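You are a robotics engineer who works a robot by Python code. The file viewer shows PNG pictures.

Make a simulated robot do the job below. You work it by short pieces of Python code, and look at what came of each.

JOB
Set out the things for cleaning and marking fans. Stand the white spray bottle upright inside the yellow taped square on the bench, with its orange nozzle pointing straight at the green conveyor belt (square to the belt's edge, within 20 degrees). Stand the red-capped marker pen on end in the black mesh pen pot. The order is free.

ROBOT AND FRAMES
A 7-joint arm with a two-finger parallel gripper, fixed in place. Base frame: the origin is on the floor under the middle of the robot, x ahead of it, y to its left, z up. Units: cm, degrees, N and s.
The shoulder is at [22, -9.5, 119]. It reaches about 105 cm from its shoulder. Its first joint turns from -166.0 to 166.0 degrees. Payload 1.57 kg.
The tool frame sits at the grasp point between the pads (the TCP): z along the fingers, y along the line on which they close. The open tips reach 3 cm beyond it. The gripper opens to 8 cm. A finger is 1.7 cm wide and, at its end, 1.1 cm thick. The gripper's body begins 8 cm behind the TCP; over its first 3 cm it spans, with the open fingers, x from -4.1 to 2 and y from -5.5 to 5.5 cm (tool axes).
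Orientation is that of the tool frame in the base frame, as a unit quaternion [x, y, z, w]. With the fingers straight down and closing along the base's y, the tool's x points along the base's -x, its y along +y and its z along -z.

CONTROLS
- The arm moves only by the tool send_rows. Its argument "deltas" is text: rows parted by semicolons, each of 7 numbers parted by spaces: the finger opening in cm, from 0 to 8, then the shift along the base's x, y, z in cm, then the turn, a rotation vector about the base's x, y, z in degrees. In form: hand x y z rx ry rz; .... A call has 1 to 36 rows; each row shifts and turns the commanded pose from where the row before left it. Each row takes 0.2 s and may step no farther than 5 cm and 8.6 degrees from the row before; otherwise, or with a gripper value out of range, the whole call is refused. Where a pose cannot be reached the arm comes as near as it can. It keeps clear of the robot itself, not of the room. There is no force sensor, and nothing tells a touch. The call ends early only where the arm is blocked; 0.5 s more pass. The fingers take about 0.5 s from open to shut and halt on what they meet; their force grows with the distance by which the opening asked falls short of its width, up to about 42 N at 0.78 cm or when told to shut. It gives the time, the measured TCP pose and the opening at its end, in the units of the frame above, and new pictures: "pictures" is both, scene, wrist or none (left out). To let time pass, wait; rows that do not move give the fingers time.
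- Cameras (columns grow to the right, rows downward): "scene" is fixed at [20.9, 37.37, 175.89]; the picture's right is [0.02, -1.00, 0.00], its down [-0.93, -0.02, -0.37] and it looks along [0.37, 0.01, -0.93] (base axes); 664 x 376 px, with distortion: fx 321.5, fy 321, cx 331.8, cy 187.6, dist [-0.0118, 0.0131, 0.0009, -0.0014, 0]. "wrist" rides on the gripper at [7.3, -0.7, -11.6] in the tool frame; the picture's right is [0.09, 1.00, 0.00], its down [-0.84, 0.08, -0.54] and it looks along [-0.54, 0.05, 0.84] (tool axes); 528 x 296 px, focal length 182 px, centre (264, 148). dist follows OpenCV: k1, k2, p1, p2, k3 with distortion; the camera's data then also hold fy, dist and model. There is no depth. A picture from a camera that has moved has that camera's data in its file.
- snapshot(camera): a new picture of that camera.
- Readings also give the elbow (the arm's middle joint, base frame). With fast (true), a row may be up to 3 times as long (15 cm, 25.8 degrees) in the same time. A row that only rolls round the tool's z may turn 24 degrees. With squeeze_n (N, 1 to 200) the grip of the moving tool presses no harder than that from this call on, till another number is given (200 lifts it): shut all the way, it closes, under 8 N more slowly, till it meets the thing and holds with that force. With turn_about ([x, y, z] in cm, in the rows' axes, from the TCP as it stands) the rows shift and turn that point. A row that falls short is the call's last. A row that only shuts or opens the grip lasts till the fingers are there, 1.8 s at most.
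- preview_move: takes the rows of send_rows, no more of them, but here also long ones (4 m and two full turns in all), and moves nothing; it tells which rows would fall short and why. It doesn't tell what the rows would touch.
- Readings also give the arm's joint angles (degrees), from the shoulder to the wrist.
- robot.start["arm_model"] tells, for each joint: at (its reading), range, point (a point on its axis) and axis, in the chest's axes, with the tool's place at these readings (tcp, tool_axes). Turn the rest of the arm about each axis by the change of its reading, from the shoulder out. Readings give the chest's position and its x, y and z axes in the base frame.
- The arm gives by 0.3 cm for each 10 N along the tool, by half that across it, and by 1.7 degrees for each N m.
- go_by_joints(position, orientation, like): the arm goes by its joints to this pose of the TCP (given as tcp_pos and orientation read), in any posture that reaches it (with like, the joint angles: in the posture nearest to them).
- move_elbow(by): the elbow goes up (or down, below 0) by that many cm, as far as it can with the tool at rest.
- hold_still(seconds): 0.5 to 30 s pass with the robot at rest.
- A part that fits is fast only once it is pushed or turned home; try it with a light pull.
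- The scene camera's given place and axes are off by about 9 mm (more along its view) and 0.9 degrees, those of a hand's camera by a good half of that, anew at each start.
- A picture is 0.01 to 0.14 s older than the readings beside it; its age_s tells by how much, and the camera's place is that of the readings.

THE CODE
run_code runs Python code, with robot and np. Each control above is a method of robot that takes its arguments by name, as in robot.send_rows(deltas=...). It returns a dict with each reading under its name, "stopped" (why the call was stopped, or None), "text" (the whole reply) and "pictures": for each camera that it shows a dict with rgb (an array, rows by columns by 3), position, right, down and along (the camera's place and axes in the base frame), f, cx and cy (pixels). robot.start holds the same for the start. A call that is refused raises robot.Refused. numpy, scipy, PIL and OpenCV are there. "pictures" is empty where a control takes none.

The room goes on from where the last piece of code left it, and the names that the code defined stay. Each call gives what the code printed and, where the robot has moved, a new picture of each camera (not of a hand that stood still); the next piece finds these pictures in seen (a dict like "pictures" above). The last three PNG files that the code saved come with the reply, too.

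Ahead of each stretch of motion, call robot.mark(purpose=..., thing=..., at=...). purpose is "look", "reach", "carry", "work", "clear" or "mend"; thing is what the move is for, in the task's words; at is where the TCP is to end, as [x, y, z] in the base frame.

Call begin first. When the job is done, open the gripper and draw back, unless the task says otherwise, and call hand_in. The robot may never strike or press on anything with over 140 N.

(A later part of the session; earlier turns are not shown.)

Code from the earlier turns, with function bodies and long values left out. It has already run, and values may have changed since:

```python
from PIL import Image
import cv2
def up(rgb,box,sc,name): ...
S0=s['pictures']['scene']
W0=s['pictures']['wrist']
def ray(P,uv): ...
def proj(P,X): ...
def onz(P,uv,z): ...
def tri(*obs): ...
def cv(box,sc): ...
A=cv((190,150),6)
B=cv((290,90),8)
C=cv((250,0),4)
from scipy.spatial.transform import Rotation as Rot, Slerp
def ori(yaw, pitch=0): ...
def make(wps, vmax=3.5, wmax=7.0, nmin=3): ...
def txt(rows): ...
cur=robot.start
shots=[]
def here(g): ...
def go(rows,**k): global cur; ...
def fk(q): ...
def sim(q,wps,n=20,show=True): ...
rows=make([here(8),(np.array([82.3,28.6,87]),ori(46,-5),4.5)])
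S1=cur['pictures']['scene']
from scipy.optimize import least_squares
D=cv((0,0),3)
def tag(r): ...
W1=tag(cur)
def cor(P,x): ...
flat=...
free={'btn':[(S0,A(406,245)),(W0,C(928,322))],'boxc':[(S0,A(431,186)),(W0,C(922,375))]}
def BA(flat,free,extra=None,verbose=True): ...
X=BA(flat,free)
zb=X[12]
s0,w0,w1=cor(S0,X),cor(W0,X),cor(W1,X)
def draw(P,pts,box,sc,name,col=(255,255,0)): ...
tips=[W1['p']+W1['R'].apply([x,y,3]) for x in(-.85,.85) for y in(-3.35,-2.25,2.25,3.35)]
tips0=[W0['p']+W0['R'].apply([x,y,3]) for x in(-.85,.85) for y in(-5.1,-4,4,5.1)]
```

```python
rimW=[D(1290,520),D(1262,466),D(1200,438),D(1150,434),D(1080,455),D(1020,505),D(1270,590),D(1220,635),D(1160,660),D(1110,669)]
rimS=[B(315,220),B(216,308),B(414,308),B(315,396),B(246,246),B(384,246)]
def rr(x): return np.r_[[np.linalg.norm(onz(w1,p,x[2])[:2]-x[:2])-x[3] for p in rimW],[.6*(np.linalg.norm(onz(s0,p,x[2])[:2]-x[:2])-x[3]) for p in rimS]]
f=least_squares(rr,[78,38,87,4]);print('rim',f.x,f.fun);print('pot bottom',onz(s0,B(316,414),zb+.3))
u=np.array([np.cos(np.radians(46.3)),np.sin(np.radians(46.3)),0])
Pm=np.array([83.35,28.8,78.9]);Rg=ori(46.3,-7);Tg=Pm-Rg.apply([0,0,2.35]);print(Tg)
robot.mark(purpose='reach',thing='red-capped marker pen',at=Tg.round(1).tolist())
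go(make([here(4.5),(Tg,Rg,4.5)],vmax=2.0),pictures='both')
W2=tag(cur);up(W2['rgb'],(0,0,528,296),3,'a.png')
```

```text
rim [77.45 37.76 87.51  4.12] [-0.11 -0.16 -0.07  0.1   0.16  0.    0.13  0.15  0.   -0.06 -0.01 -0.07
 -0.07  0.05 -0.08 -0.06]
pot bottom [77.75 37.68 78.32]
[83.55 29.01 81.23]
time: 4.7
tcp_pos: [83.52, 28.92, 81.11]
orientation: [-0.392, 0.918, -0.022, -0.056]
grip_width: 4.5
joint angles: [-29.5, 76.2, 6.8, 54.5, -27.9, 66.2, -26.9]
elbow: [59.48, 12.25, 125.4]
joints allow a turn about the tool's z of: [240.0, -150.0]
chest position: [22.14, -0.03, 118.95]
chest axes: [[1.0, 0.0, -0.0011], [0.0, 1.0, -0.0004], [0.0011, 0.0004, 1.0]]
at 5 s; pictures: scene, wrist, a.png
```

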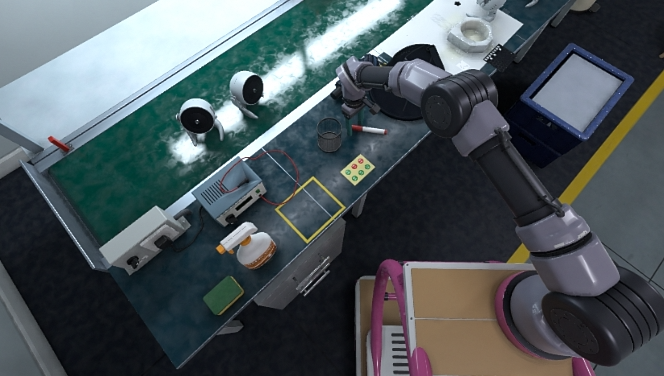

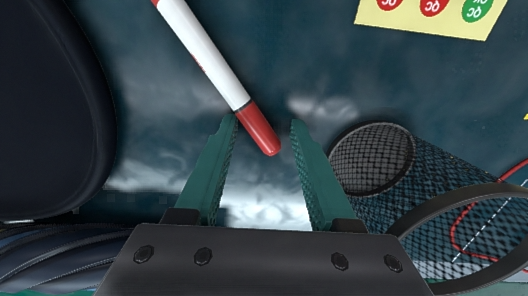

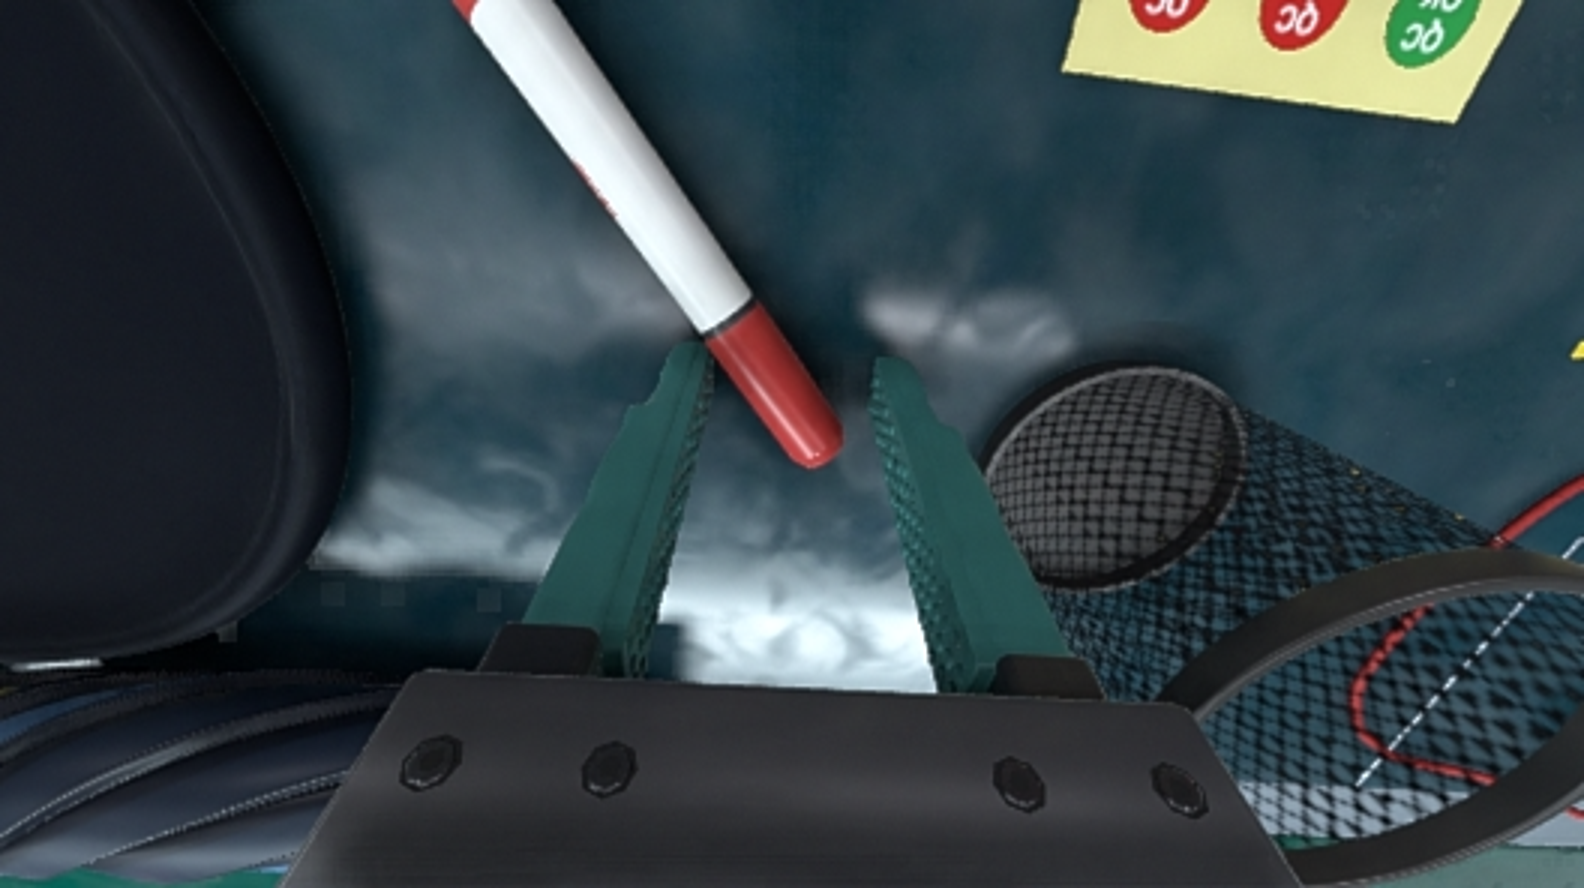

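```python
S2=cur['pictures']['scene']
r=robot.snapshot(camera='scene');S2b=r['pictures']['scene'];print(r['text'])
r=robot.snapshot(camera='wrist');W2b=r['pictures']['wrist'];print(r['text'])
ims=[np.array(Image.fromarray(P['rgb']).crop((310,80,410,170)).resize((600,540),Image.BICUBIC)) for P in (S0,S1,S2,S2b)]
Image.fromarray(np.vstack([np.hstack(ims[:2]),np.hstack(ims[2:])])).save('b.png')
up(W2b['rgb'],(0,0,528,296),3,'a.png')
flat['st1'].append((W2,D(1062,70)));flat['st4'].append((W2,D(1455,123)))
X=BA(flat,free);zb=X[12];s0,w0,w1,w2=[cor(P,X) for P in(S0,W0,W1,W2)]
a=onz(w2,D(820,447),zb+.9);b=onz(w2,D(731,320),zb+.9);c=onz(w2,D(505,-5),zb+.9)
print(a,b,c,np.degrees(np.arctan2(*(a-c)[1::-1])))
print('in tool',[W2['R'].inv().apply(p-W2['p']) for p in(a,b,c)])
d=np.abs(S2b['rgb'].astype(int)-S0['rgb']).sum(2);Image.fromarray(np.clip(d*2,0,255).astype('uint8')).resize((1328,752)).save('c.png')
```

```text
taken
taken
x [-0.27 -0.23  1.06 -0.88 -0.19 -0.3  -0.25  0.17  0.25  0.02 -0.09  0.08
 77.61] 
sd [0.56 0.63 0.82 0.36 0.34 0.34 0.23 0.23 0.43 0.21 0.26 0.29 0.44] rms 0.5556607784831591 1.9456108646176915
[83.61 30.52 78.51] [83.16 26.01 78.51] [82.33 17.88 78.51] 84.2114524449863
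in tool [array([-1.52,  1.03,  2.44]), array([ 2.02, -1.77,  2.85]), array([ 8.43, -6.79,  3.61])]
at 5 s; pictures: b.png, a.png, c.png
```

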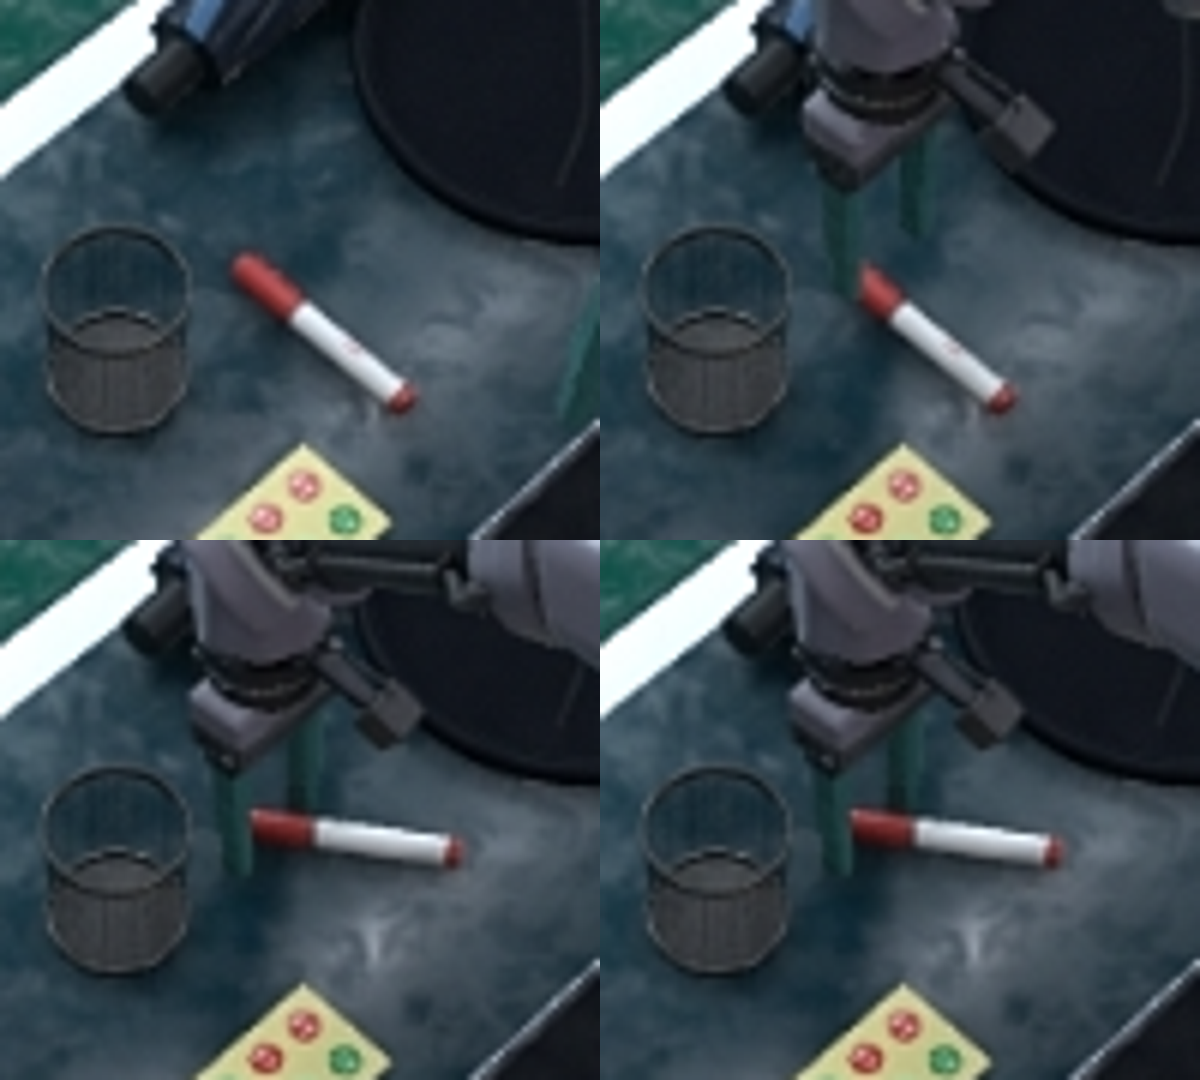

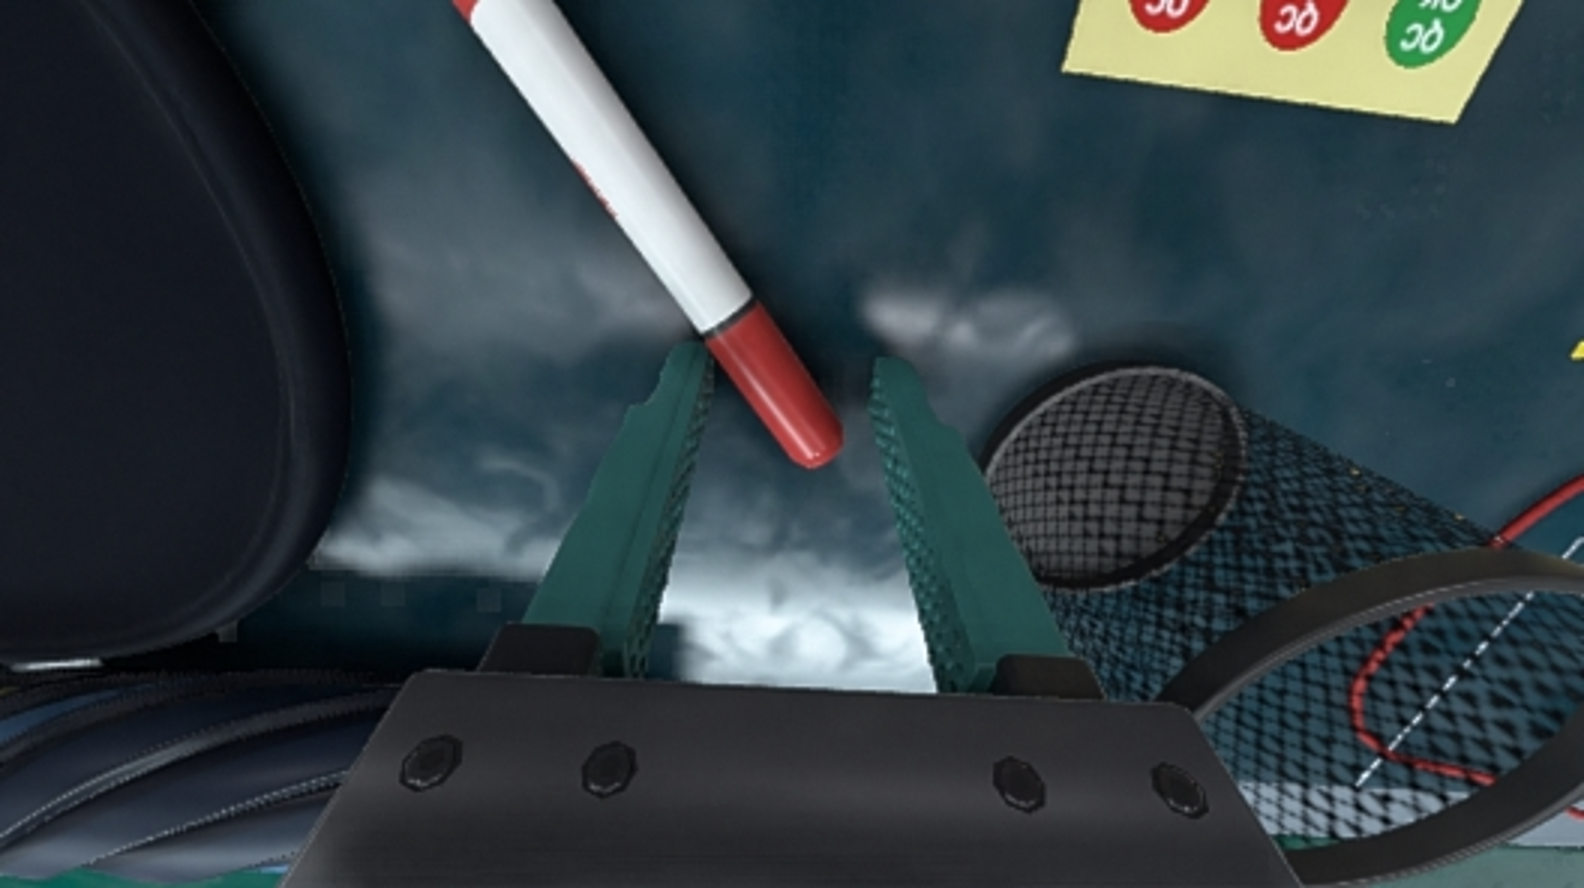

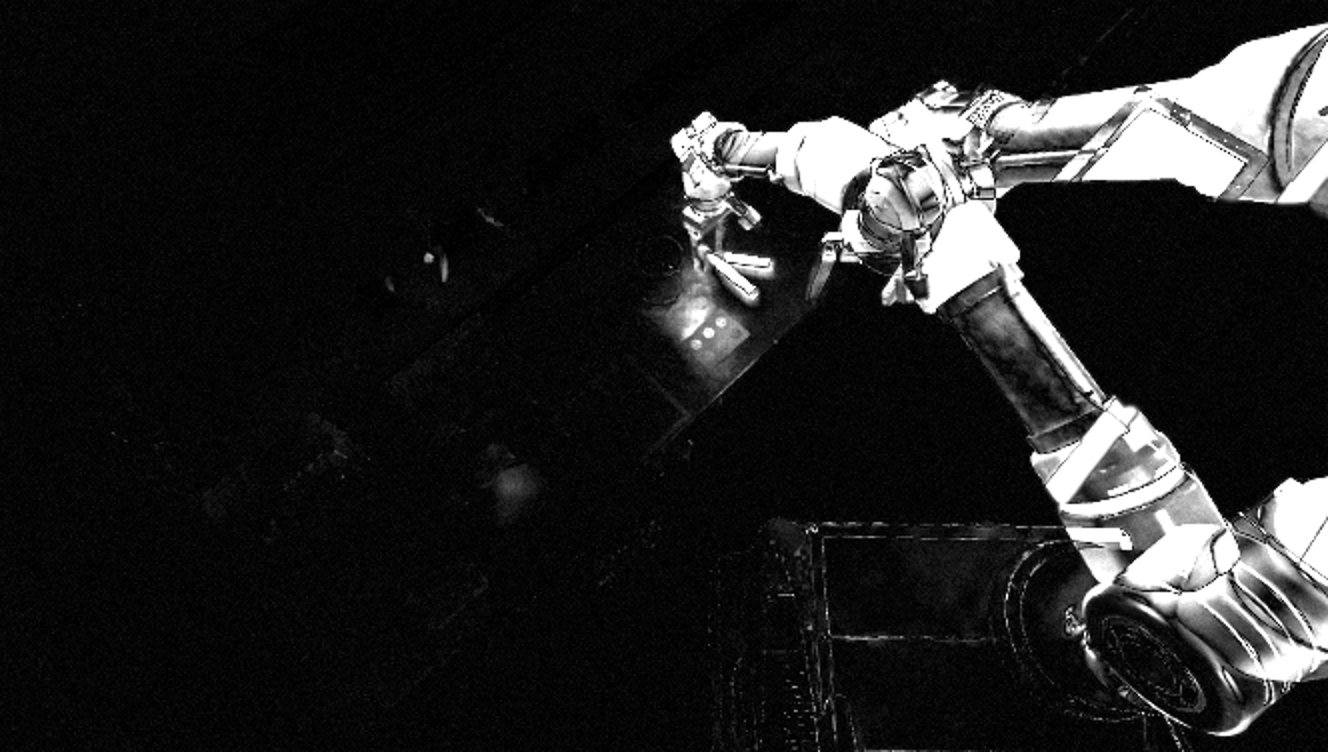

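```python
dirm=(a-c)/np.linalg.norm(a-c)
Pm=a-2.3*dirm;Pm[2]=78.55
Rg=ori(84.2,-5);Tg=Pm-Rg.apply([0,0,2.35]);print(Pm,Tg)
rows=make([here(5.2),(Tg,Rg,5.2)],vmax=2.0,wmax=6.5)
print(robot.preview_move(deltas=txt(rows))['text'])
robot.mark(purpose='mend',thing='red-capped marker pen',at=Tg.round(1).tolist())
go(rows,pictures='both')
W3=tag(cur);up(W3['rgb'],(0,0,528,296),3,'a.png')
```

```text
[83.38 28.23 78.55] [83.4  28.43 80.89]
every row is in reach
time: 6.4
tcp_pos: [83.57, 28.32, 81.06]
orientation: [-0.671, 0.74, -0.03, -0.034]
grip_width: 5.19
joint angles: [-27.1, 74.1, 12.0, 60.3, -36.2, 59.3, -55.9]
elbow: [59.66, 10.79, 127.07]
joints allow a turn about the tool's z of: [280.0, -120.0]
chest position: [22.14, -0.02, 118.95]
chest axes: [[1.0, 0.0001, -0.001], [-0.0001, 1.0, -0.0003], [0.001, 0.0003, 1.0]]
at 6 s; pictures: scene, wrist, a.png
```

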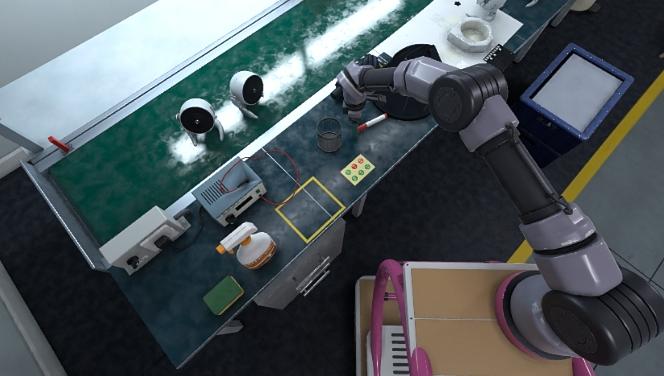

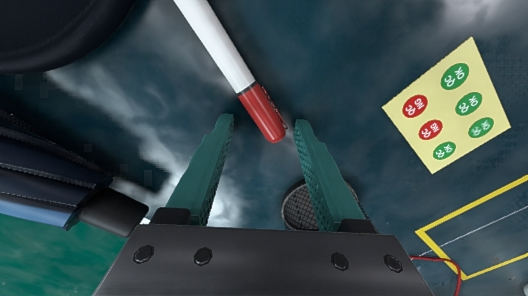

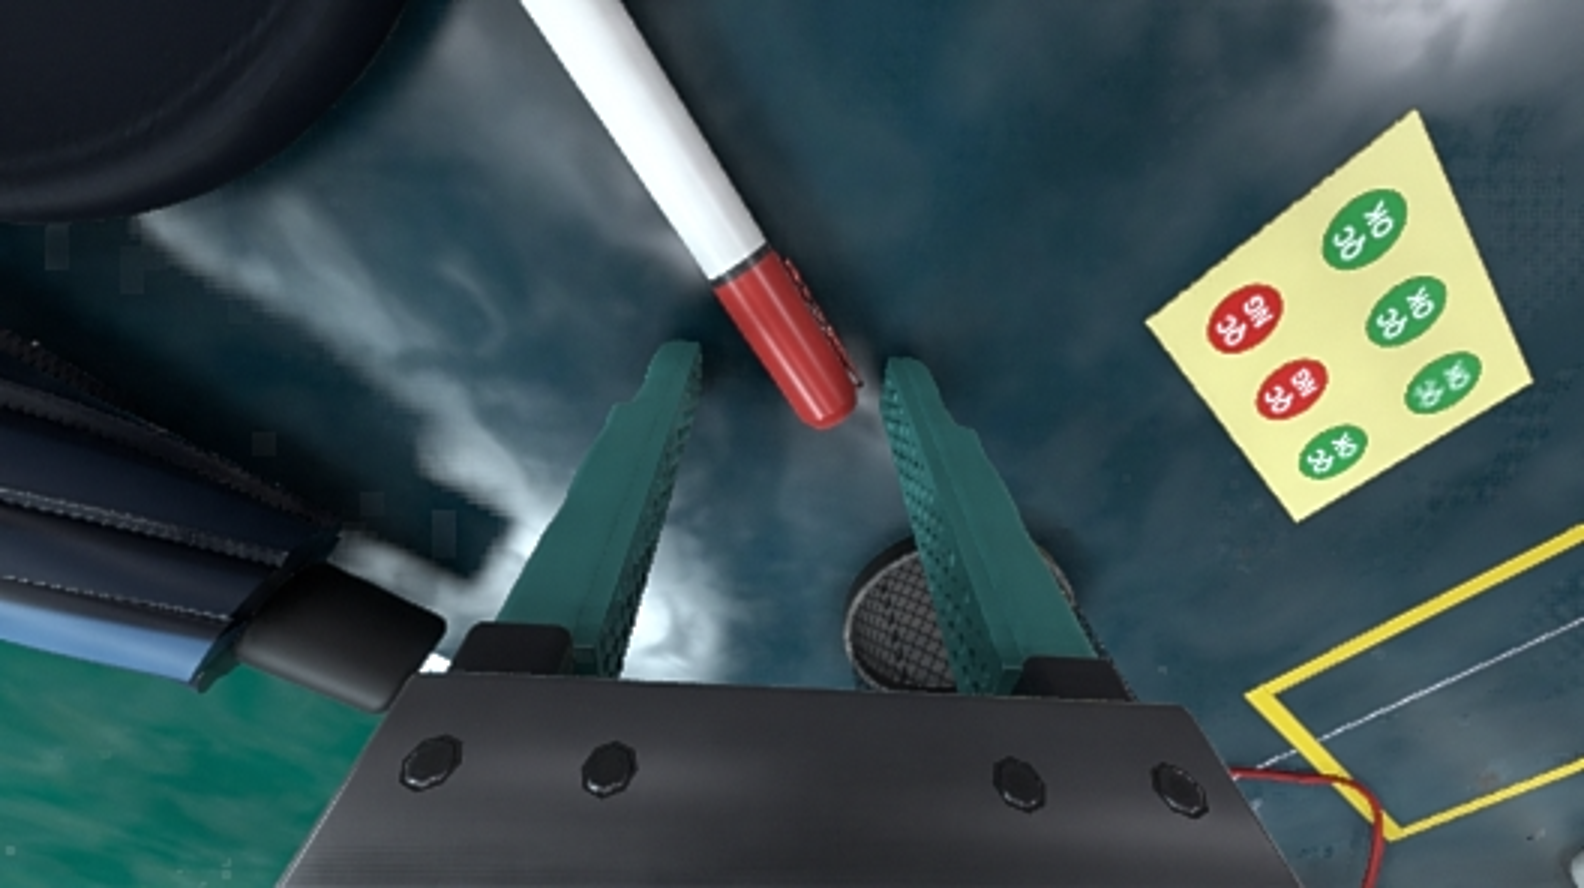

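```python
S3=cur['pictures']['scene']
r=robot.hold_still(seconds=1.0);print(r['text'])
S3b=robot.snapshot(camera='scene')['pictures']['scene'];W3b=robot.snapshot(camera='wrist')['pictures']['wrist']
ims=[np.array(Image.fromarray(P['rgb']).crop((330,90,410,160)).resize((640,560),Image.BICUBIC)) for P in (S3,S3b)]
Image.fromarray(np.hstack(ims)).save('b.png')
ims=[np.array(Image.fromarray(P['rgb']).crop((160,0,340,180)).resize((720,720),Image.BICUBIC)) for P in (W3,W3b)]
Image.fromarray(np.hstack(ims)).save('a.png')
flat['st1'].append((W3,D(1145,322)));flat['st4'].append((W3,D(1297,523)));flat['st2'].append((W3,D(1416,109)));flat['st3'].append((W3,D(1534,381)))
flat['r1'].append((W3,D(1245,318)));flat['r2'].append((W3,D(1292,389)));flat['g1'].append((W3,D(1333,452)));flat['g2'].append((W3,D(1365,229)));flat['g3'].append((W3,D(1406,312)));flat['g4'].append((W3,D(1443,382)))
flat['sqFR'].append((W3,D(1243,694)));flat['sqFL'].append((W3,D(1393,842)))
X=BA(flat,free);zb=X[12];s0,w0,w1,w2,w3=[cor(P,X) for P in(S0,W0,W1,W2,W3)]
a=onz(w3,D(830,405),zb+.9);b=onz(w3,D(741,267),zb+.9);c=onz(w3,D(572,0),zb+.9)
print(a,b,c,np.degrees(np.arctan2(*(a-c)[1::-1])))
print('in tool',[W3['R'].inv().apply(p-W3['p']) for p in(a,b,c)])
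```

```text
time: 7.4
tcp_pos: [83.57, 28.32, 81.06]
orientation: [-0.672, 0.739, -0.029, -0.032]
grip_width: 5.19
joint angles: [-27.1, 74.1, 12.0, 60.4, -36.3, 59.2, -56.1]
elbow: [59.66, 10.79, 127.07]
chest position: [22.13, -0.03, 118.95]
chest axes: [[1.0, 0.0, -0.001], [0.0, 1.0, -0.0003], [0.001, 0.0003, 1.0]]
x [-0.34 -0.3   1.3  -1.04 -0.2  -0.18 -0.26 -0.18  0.35 -0.   -0.17  0.11
 77.43] 
sd [0.59 0.67 0.86 0.37 0.36 0.27 0.11 0.06 0.47 0.18 0.16 0.17 0.46] rms 0.7116978422180251 2.710408960187351
[82.68 28.52 78.33] [85.06 24.63 78.33] [88.33 19.19 78.33] 121.20857287315859
in tool [array([-0.36,  0.9 ,  2.71]), array([ 3.27, -1.85,  3.04]), array([ 8.34, -5.63,  3.49])]
at 7 s; pictures: scene, wrist, b.png, a.png
```

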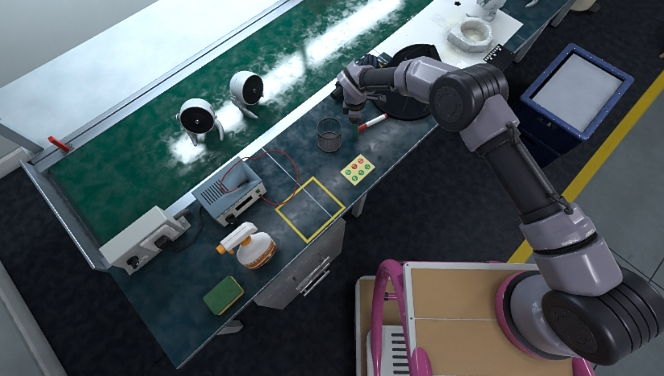

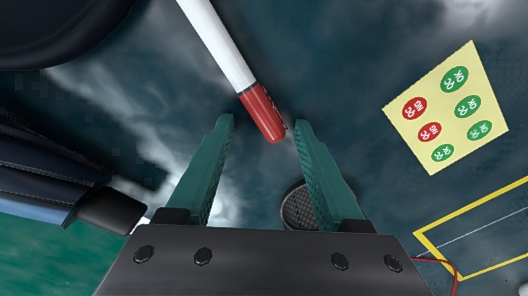

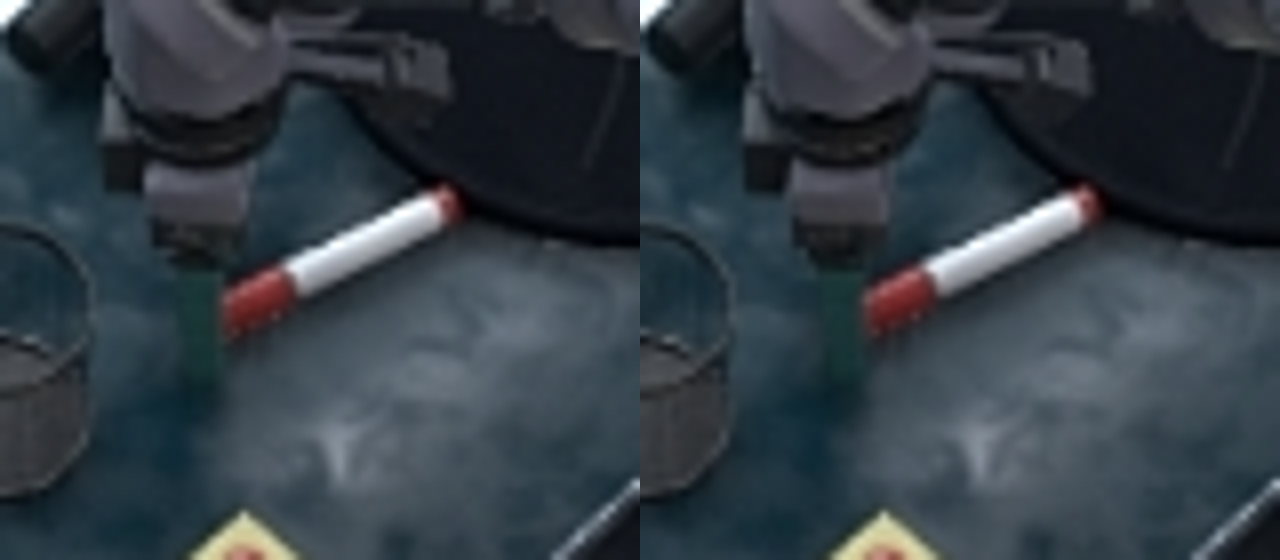

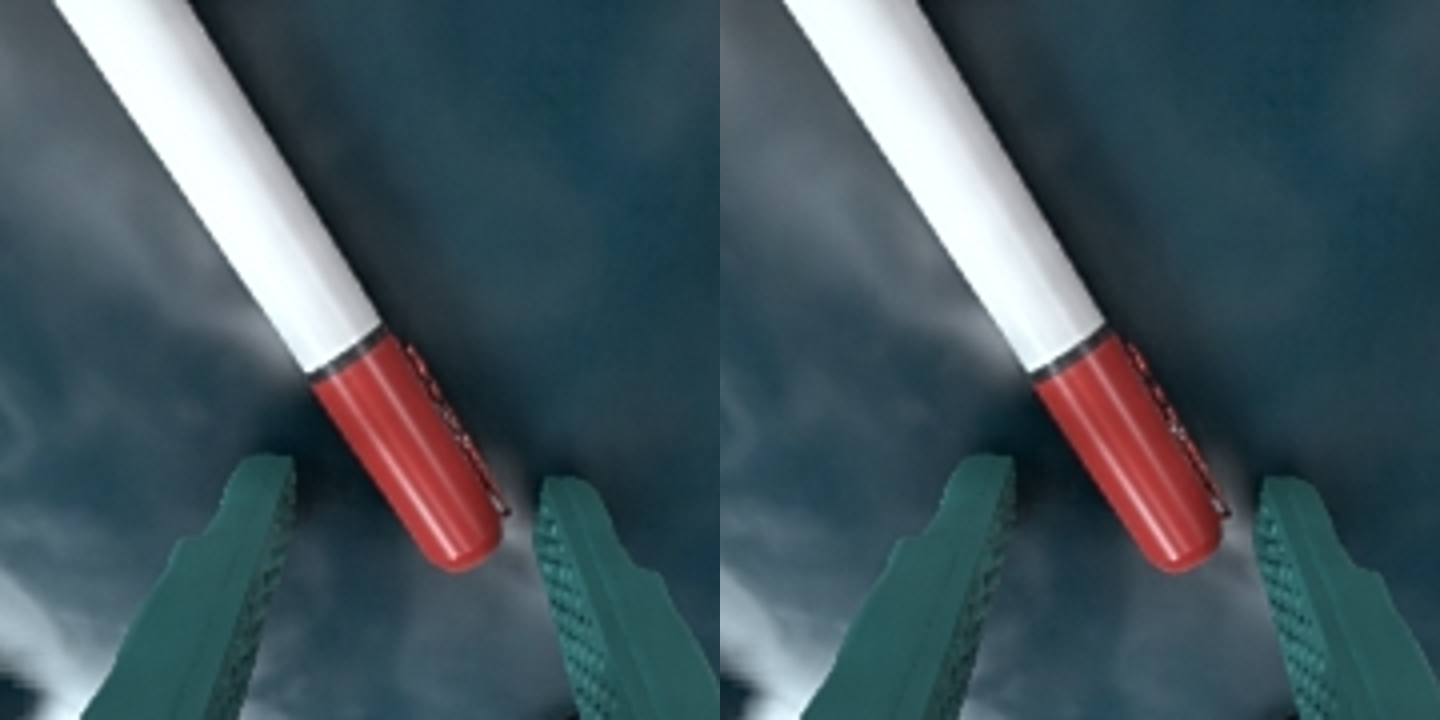

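```python
cur=r;W3b['R']=Rot.from_quat(r['orientation']);W3b['p']=np.array(r['tcp_pos'])
for P in (W0,W1,W2,W3,W3b): print(P['p'],P['position']-P['R'].apply([7.3,-.7,-11.6]))
for s_ in [robot.start]+shots+[r]:print('fk',fk(s_['joint angles'])[0],s_['tcp_pos'])
def track(Pa,Pb,uv,h=9):
    g=lambda P:cv2.cvtColor(P['rgb'],cv2.COLOR_RGB2GRAY)
    p,_,_=cv2.calcOpticalFlowPyrLK(g(Pa),g(Pb),np.float32([[uv]]),None,winSize=(2*h+1,2*h+1),maxLevel=2);return tuple(p[0,0].astype(float))
for k,o in flat.items():
    for i,(P,uv) in enumerate(o):
        if P is W3:o[i]=(W3b,track(W3,W3b,uv))
X=BA(flat,free)
ims=[np.array(Image.fromarray(P['rgb']).crop((195,105,335,140)).resize((1400,350),Image.BICUBIC)) for P in (W0,W1,W3b)]
Image.fromarray(np.vstack(ims)).save('a.png')
```

```text
[ 58.48  14.33 112.03] [ 58.64  14.16 111.89]
[82.16 28.73 87.1 ] [82.29 28.49 87.11]
[83.52 28.92 81.11] [83.39 28.73 81.01]
[83.57 28.32 81.06] [83.51 28.17 81.04]
[83.57 28.32 81.06] [83.53 28.21 81.05]
fk [ 58.45  14.22 112.  ] [58.48, 14.33, 112.03]
fk [82.27 28.53 87.36] [82.16, 28.73, 87.1]
fk [83.44 28.91 81.26] [83.52, 28.92, 81.11]
fk [83.51 28.37 81.27] [83.57, 28.32, 81.06]
fk [83.48 28.33 81.22] [83.57, 28.32, 81.06]
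x [-0.24 -0.31  1.03 -0.93 -0.3  -0.29 -0.21  0.03  0.18  0.02 -0.35  0.07
 77.8 ] 
sd [0.56 0.68 0.74 0.37 0.34 0.27 0.1  0.06 0.35 0.17 0.17 0.16 0.35] rms 0.6169817537286812 2.4496982325456145
at 7 s; pictures: a.png
```

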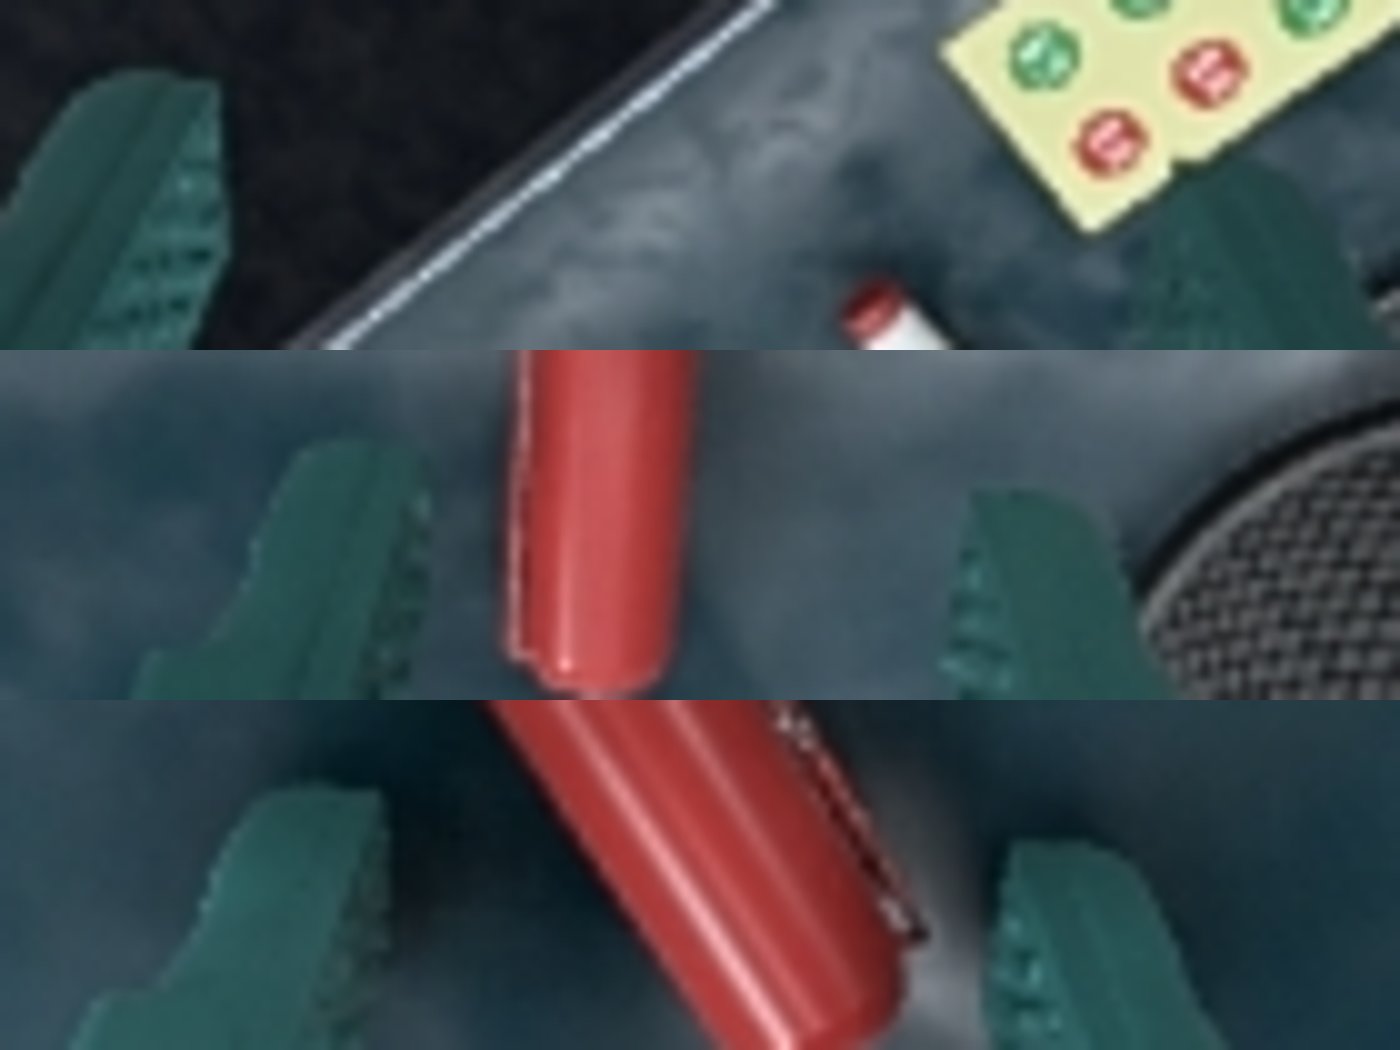

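```python
zb=77.9;s0,w0,w1,w2,w3=[cor(P,X) for P in(S0,W0,W1,W2,W3b)]
a=onz(w3,D(830,405),zb+.85);b=onz(w3,D(741,267),zb+.85);c=onz(w3,D(574,0),zb+.85)
yaw=np.degrees(np.arctan2(*(a-c)[1::-1]));dirm=(a-c)/np.linalg.norm(a-c);print(a,b,c,yaw)
Pm=a-2.2*dirm
Rg=ori(yaw,-5);Tg=Pm-Rg.apply([0,0,2.35]);Tg[2]=81.06+.33;print(Pm,Tg)
h=here(5.2);mid=(h[0]+Tg)/2;mid[2]=Tg[2]+.15
rows=make([h,(mid,ori((84.4+yaw)/2,-5),5.2),(Tg,Rg,5.2)],vmax=2.0,wmax=6.5)
rows[0,3]+=.25;rows[1:4,3]-=.25/3
print(rows);print(robot.preview_move(deltas=txt(rows))['text'])
robot.mark(purpose='mend',thing='red-capped marker pen',at=Tg.round(1).tolist())
go(rows,pictures='both')
W4=tag(cur);up(W4['rgb'],(0,0,528,296),3,'a.png');print(fk(cur['joint angles'])[0])
```

```text
[82.48 28.45 78.75] [84.84 24.63 78.75] [88.02 19.3  78.75] 121.18890355760259
[83.62 26.57 78.75] [83.52 26.74 81.39]
[[ 5.2  -0.   -0.1   0.35 -0.01 -0.    2.34]
 [ 5.2  -0.01 -0.25  0.12 -0.02 -0.    5.68]
 [ 5.2  -0.01 -0.32  0.07 -0.02 -0.    7.35]
 [ 5.2  -0.01 -0.32 -0.07 -0.01 -0.    7.36]
 [ 5.2  -0.01 -0.32 -0.04  0.   -0.    7.36]
 [ 5.2  -0.01 -0.2  -0.07  0.    0.    4.63]
 [ 5.2  -0.   -0.08 -0.04 -0.    0.    1.91]]
every row is in reach
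time: 9.3
tcp_pos: [83.55, 26.76, 81.27]
orientation: [0.87, -0.491, 0.042, 0.023]
grip_width: 5.22
joint angles: [-23.5, 72.0, 16.7, 66.7, -44.6, 53.5, -84.4]
elbow: [60.73, 8.8, 128.67]
joints allow a turn about the tool's z of: [320.0, -90.0]
chest position: [22.15, -0.04, 118.95]
chest axes: [[1.0, 0.0, -0.0011], [0.0, 1.0, -0.0003], [0.0011, 0.0003, 1.0]]
[83.54 26.76 81.42]
at 9 s; pictures: scene, wrist, a.png
```

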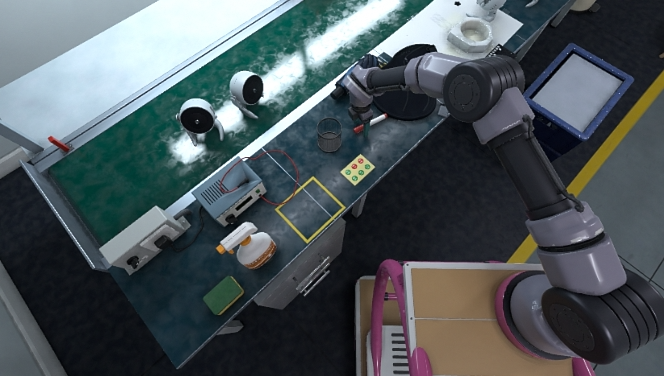

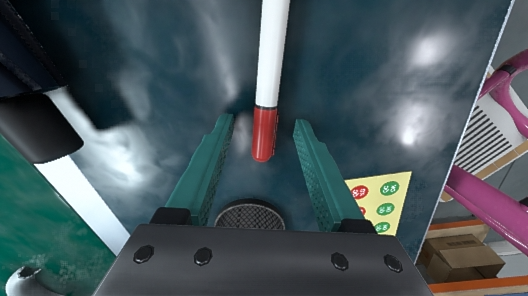

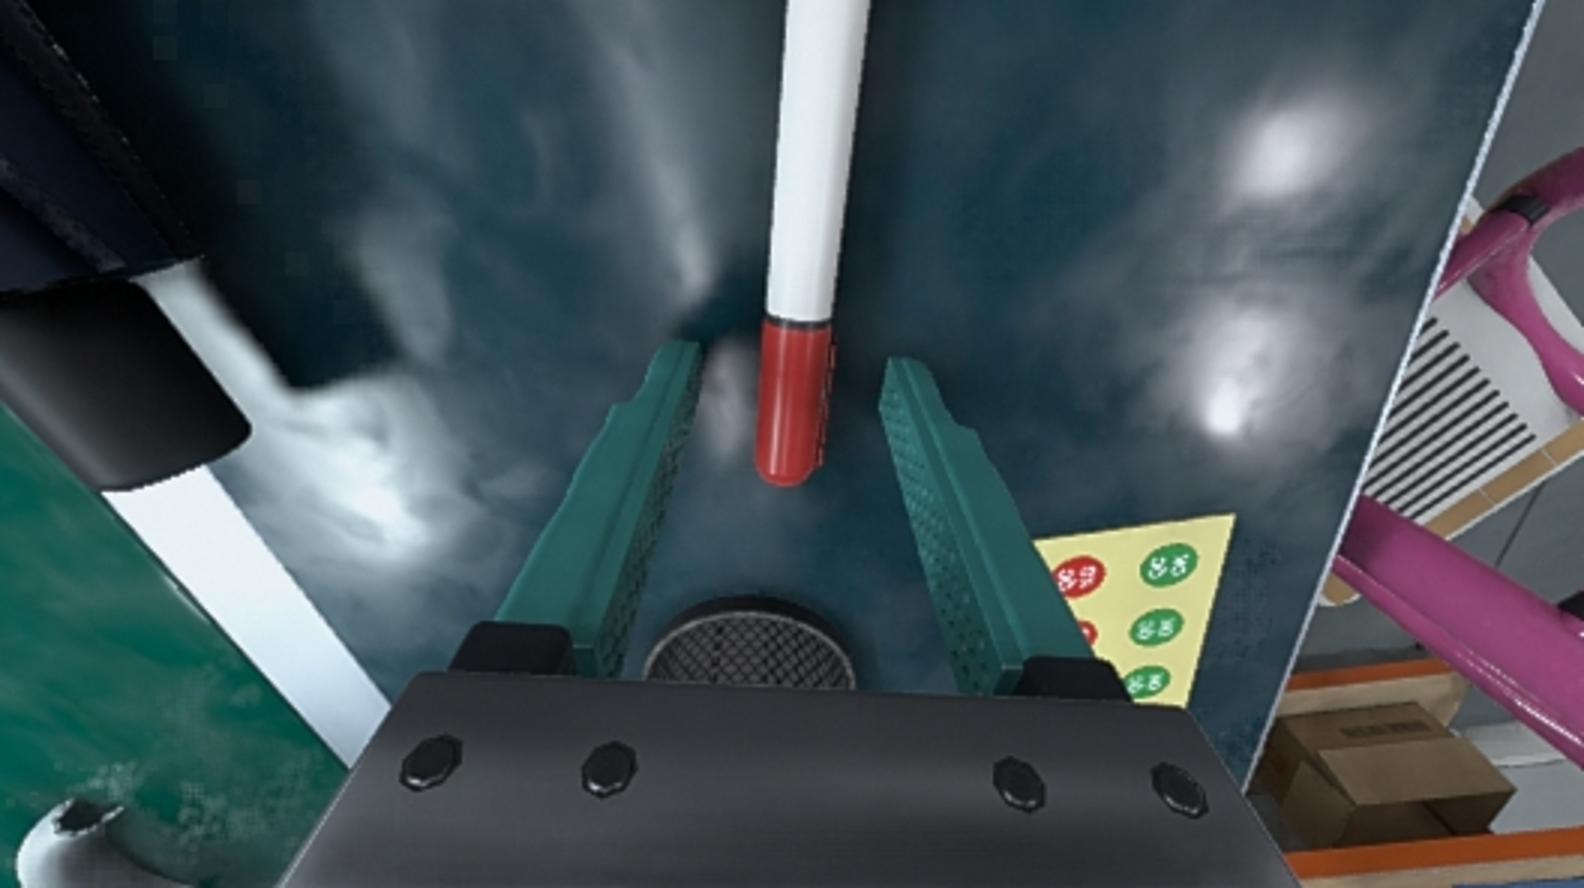

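```python
robot.mark(purpose='reach',thing='red-capped marker pen',at=[83.5,26.8,81.3])
go([[0,0,0,0,0,0,0]],squeeze_n=20,pictures='both')
W5=tag(cur);up(W5['rgb'],(132,0,396,200),5,'a.png')
```

```text
time: 12.1
tcp_pos: [83.65, 26.82, 81.13]
orientation: [0.87, -0.492, 0.038, 0.021]
grip_width: 1.9
joint angles: [-23.2, 72.0, 17.0, 66.8, -44.3, 53.3, -84.6]
elbow: [60.58, 8.19, 128.83]
joints allow a turn about the tool's z of: [320.0, -90.0]
chest position: [22.14, -0.04, 118.95]
chest axes: [[1.0, 0.0, -0.0011], [0.0, 1.0, -0.0003], [0.0011, 0.0003, 1.0]]
at 12 s; pictures: scene, wrist, a.png
```

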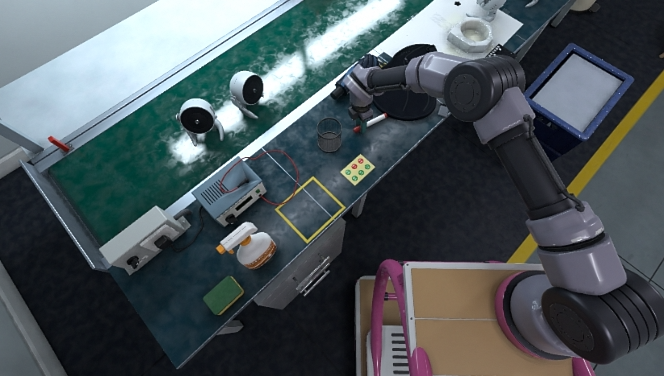

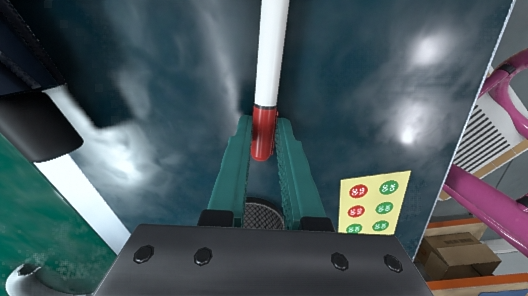

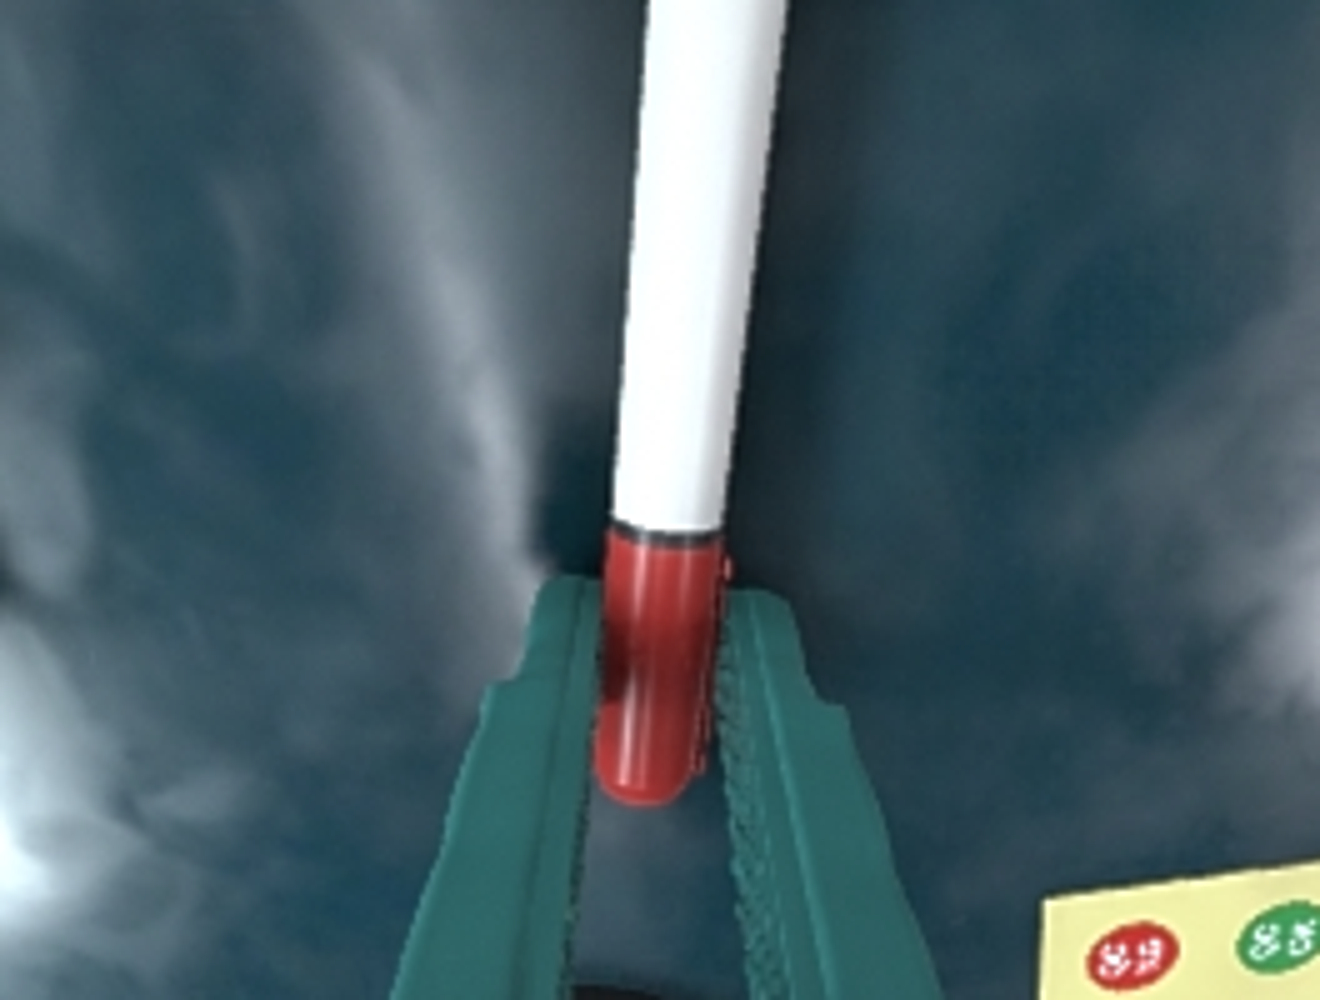

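```python
f=least_squares(rr,[78,38,87,4]);print('rim',f.x);pot=f.x.copy()
h=here(0);gp=np.array([0,0,2.35]);td=h[1].inv().apply(-dirm);print('tail dir',td)
tail=gp+11.0*td
Rp=ori(46,75)
def tcp_for(pt_tool,world,R): return np.array(world,float)-R.apply(pt_tool)
Th=tcp_for(tail,[pot[0]+.1,pot[1]+.1,90.0],Rp)
wps=[h,(h[0]+[0,0,5],h[1],0),(np.array([81.5,29.5,96.5]),ori(90,22),0),(np.array([78.8,34.5,102]),ori(60,58),0),(Th,Rp,0)]
rows=make(wps,vmax=3.0,wmax=7.0)
def trace(h,rows):
    p,R=h[0].copy(),h[1];o=[]
    for r_ in rows:
        p=p+r_[1:4];R=Rot.from_rotvec(r_[4:],degrees=True)*R;o.append((p,R))
    return o
tr=trace(h,rows)
for p,R in tr:
    t=p+R.apply(tail);print(p,t,'dpot %.1f'%np.linalg.norm(t[:2]-pot[:2]))
sim(cur['joint angles'],[tr[i] for i in range(2,len(tr),3)]+[tr[-1]],n=6)
print(len(rows),robot.preview_move(deltas=txt(rows))['text'])
```

```text
rim [77.48 37.52 87.43  4.14]
tail dir [ 1.   -0.    0.09]
[83.65 26.82 82.19] [89.45 17.24 79.85] dpot 23.6
[83.65 26.82 84.66] [89.45 17.24 82.32] dpot 23.6
[83.62 26.85 87.2 ] [88.99 17.12 84.45] dpot 23.4
[83.41 27.09 89.41] [87.8  17.17 85.76] dpot 22.8
[83.04 27.53 91.42] [86.42 17.57 86.89] dpot 21.9
[82.57 28.09 93.23] [84.92 18.27 87.85] dpot 20.6
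[82.08 28.71 94.82] [83.39 19.19 88.61] dpot 19.3
[81.61 29.34 96.17] [81.92 20.26 89.2 ] dpot 17.8
[81.22 29.94 97.35] [80.9  21.53 89.59] dpot 16.4
[80.82 30.61 98.53] [80.09 23.01 90.  ] dpot 14.7
[80.42 31.35 99.64] [79.35 24.66 90.42] dpot 13.0
[ 80.01  32.14 100.62] [78.7  26.44 90.79] dpot 11.2
[ 79.59  32.97 101.39] [78.14 28.32 91.03] dpot 9.2
[ 79.16  33.81 101.87] [77.65 30.27 91.09] dpot 7.3
[ 78.71  34.67 102.  ] [77.32 32.24 90.9 ] dpot 5.3
[ 78.24  35.57 101.96] [77.35 34.09 90.64] dpot 3.4
[ 77.75  36.52 101.78] [77.44 35.96 90.35] dpot 1.6
[ 77.44  37.13 101.56] [77.53 37.14 90.12] dpot 0.4
[ 77.31  37.39 101.44] [77.58 37.62 90.  ] dpot 0.1
[-21.  66.  19.  70. -42.  56. -85.] trav [2. 6. 2. 3. 2. 3. 1.] smin 0.30 elbow [ 60.   7. 133.]
[-13.  60.  26.  77. -31.  50. -76.] trav [ 8.  6.  8.  7. 11.  7.  9.] smin 0.32 elbow [ 60.   1. 137.]
[ -6.  56.  34.  86. -19.  34. -65.] trav [ 8.  4.  7. 10. 12. 15. 11.] smin 0.35 elbow [ 60.  -3. 140.]
[  1.  55.  42.  99.  -6.   7. -53.] trav [ 7.  2.  8. 13. 12. 28. 11.] smin 0.38 elbow [ 59.  -8. 142.]
[  6.  60.  50. 109.   4. -25. -43.] trav [ 4.  5.  8. 10. 10. 32. 11.] smin 0.38 elbow [ 61. -10. 139.]
[  3.  69.  53. 113.  12. -59. -35.] trav [ 2.  9.  3.  4.  8. 34.  8.] smin 0.39 elbow [ 63.  -9. 133.]
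[  3.  70.  54. 113.  13. -63. -34.] trav [0. 1. 0. 0. 1. 3. 1.] smin 0.41 elbow [ 64.  -8. 132.]
19 every row is in reach
at 12 s; pictures: scene, wrist
```

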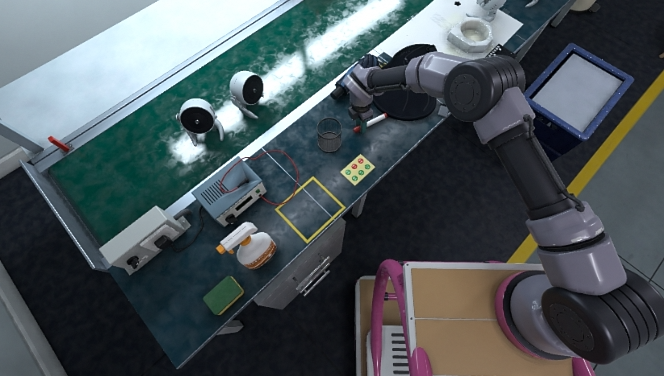

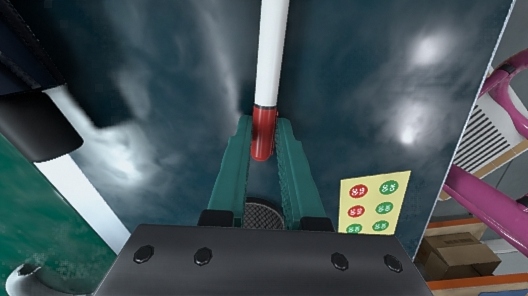

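```python
Th=tcp_for(tail,[pot[0]+.1,pot[1]+.1,90.7],Rp)
wps=[h,(h[0]+[0,0,5]+1.0*dirm,h[1],0),(np.array([81.3,29.8,97.]),ori(90,22),0),(np.array([78.8,34.5,102.5]),ori(60,58),0),(Th,Rp,0)]
rows=make(wps,vmax=3.0,wmax=7.0)
robot.mark(purpose='carry',thing='red-capped marker pen',at=Th.round(1).tolist())
go(rows,pictures='both')
W6=tag(cur);S6=cur['pictures']['scene'];up(W6['rgb'],(0,0,528,296),3,'a.png')
hh=here(0);pts=[hh[0]+hh[1].apply(gp+s*td) for s in(-2.6,0,2.1,11)]
ring=[[pot[0]+pot[3]*np.cos(t),pot[1]+pot[3]*np.sin(t),pot[2]] for t in np.linspace(0,6.28,16)]
draw(cor(S6,X),pts+ring,(290,70,400,170),9,'b.png')
```

```text
time: 16.4
tcp_pos: [77.11, 37.38, 102.39]
orientation: [-0.31, 0.734, 0.235, 0.556]
grip_width: 1.9
joint angles: [2.3, 67.4, 53.2, 113.8, 14.5, -62.2, -32.9]
elbow: [63.1, -7.82, 133.43]
joints allow a turn about the tool's z of: [270.0, -300.0]
chest position: [22.14, -0.08, 118.95]
chest axes: [[1.0, 0.0, -0.0011], [0.0, 1.0, 0.0001], [0.0011, -0.0001, 1.0]]
at 16 s; pictures: scene, wrist, a.png, b.png
```

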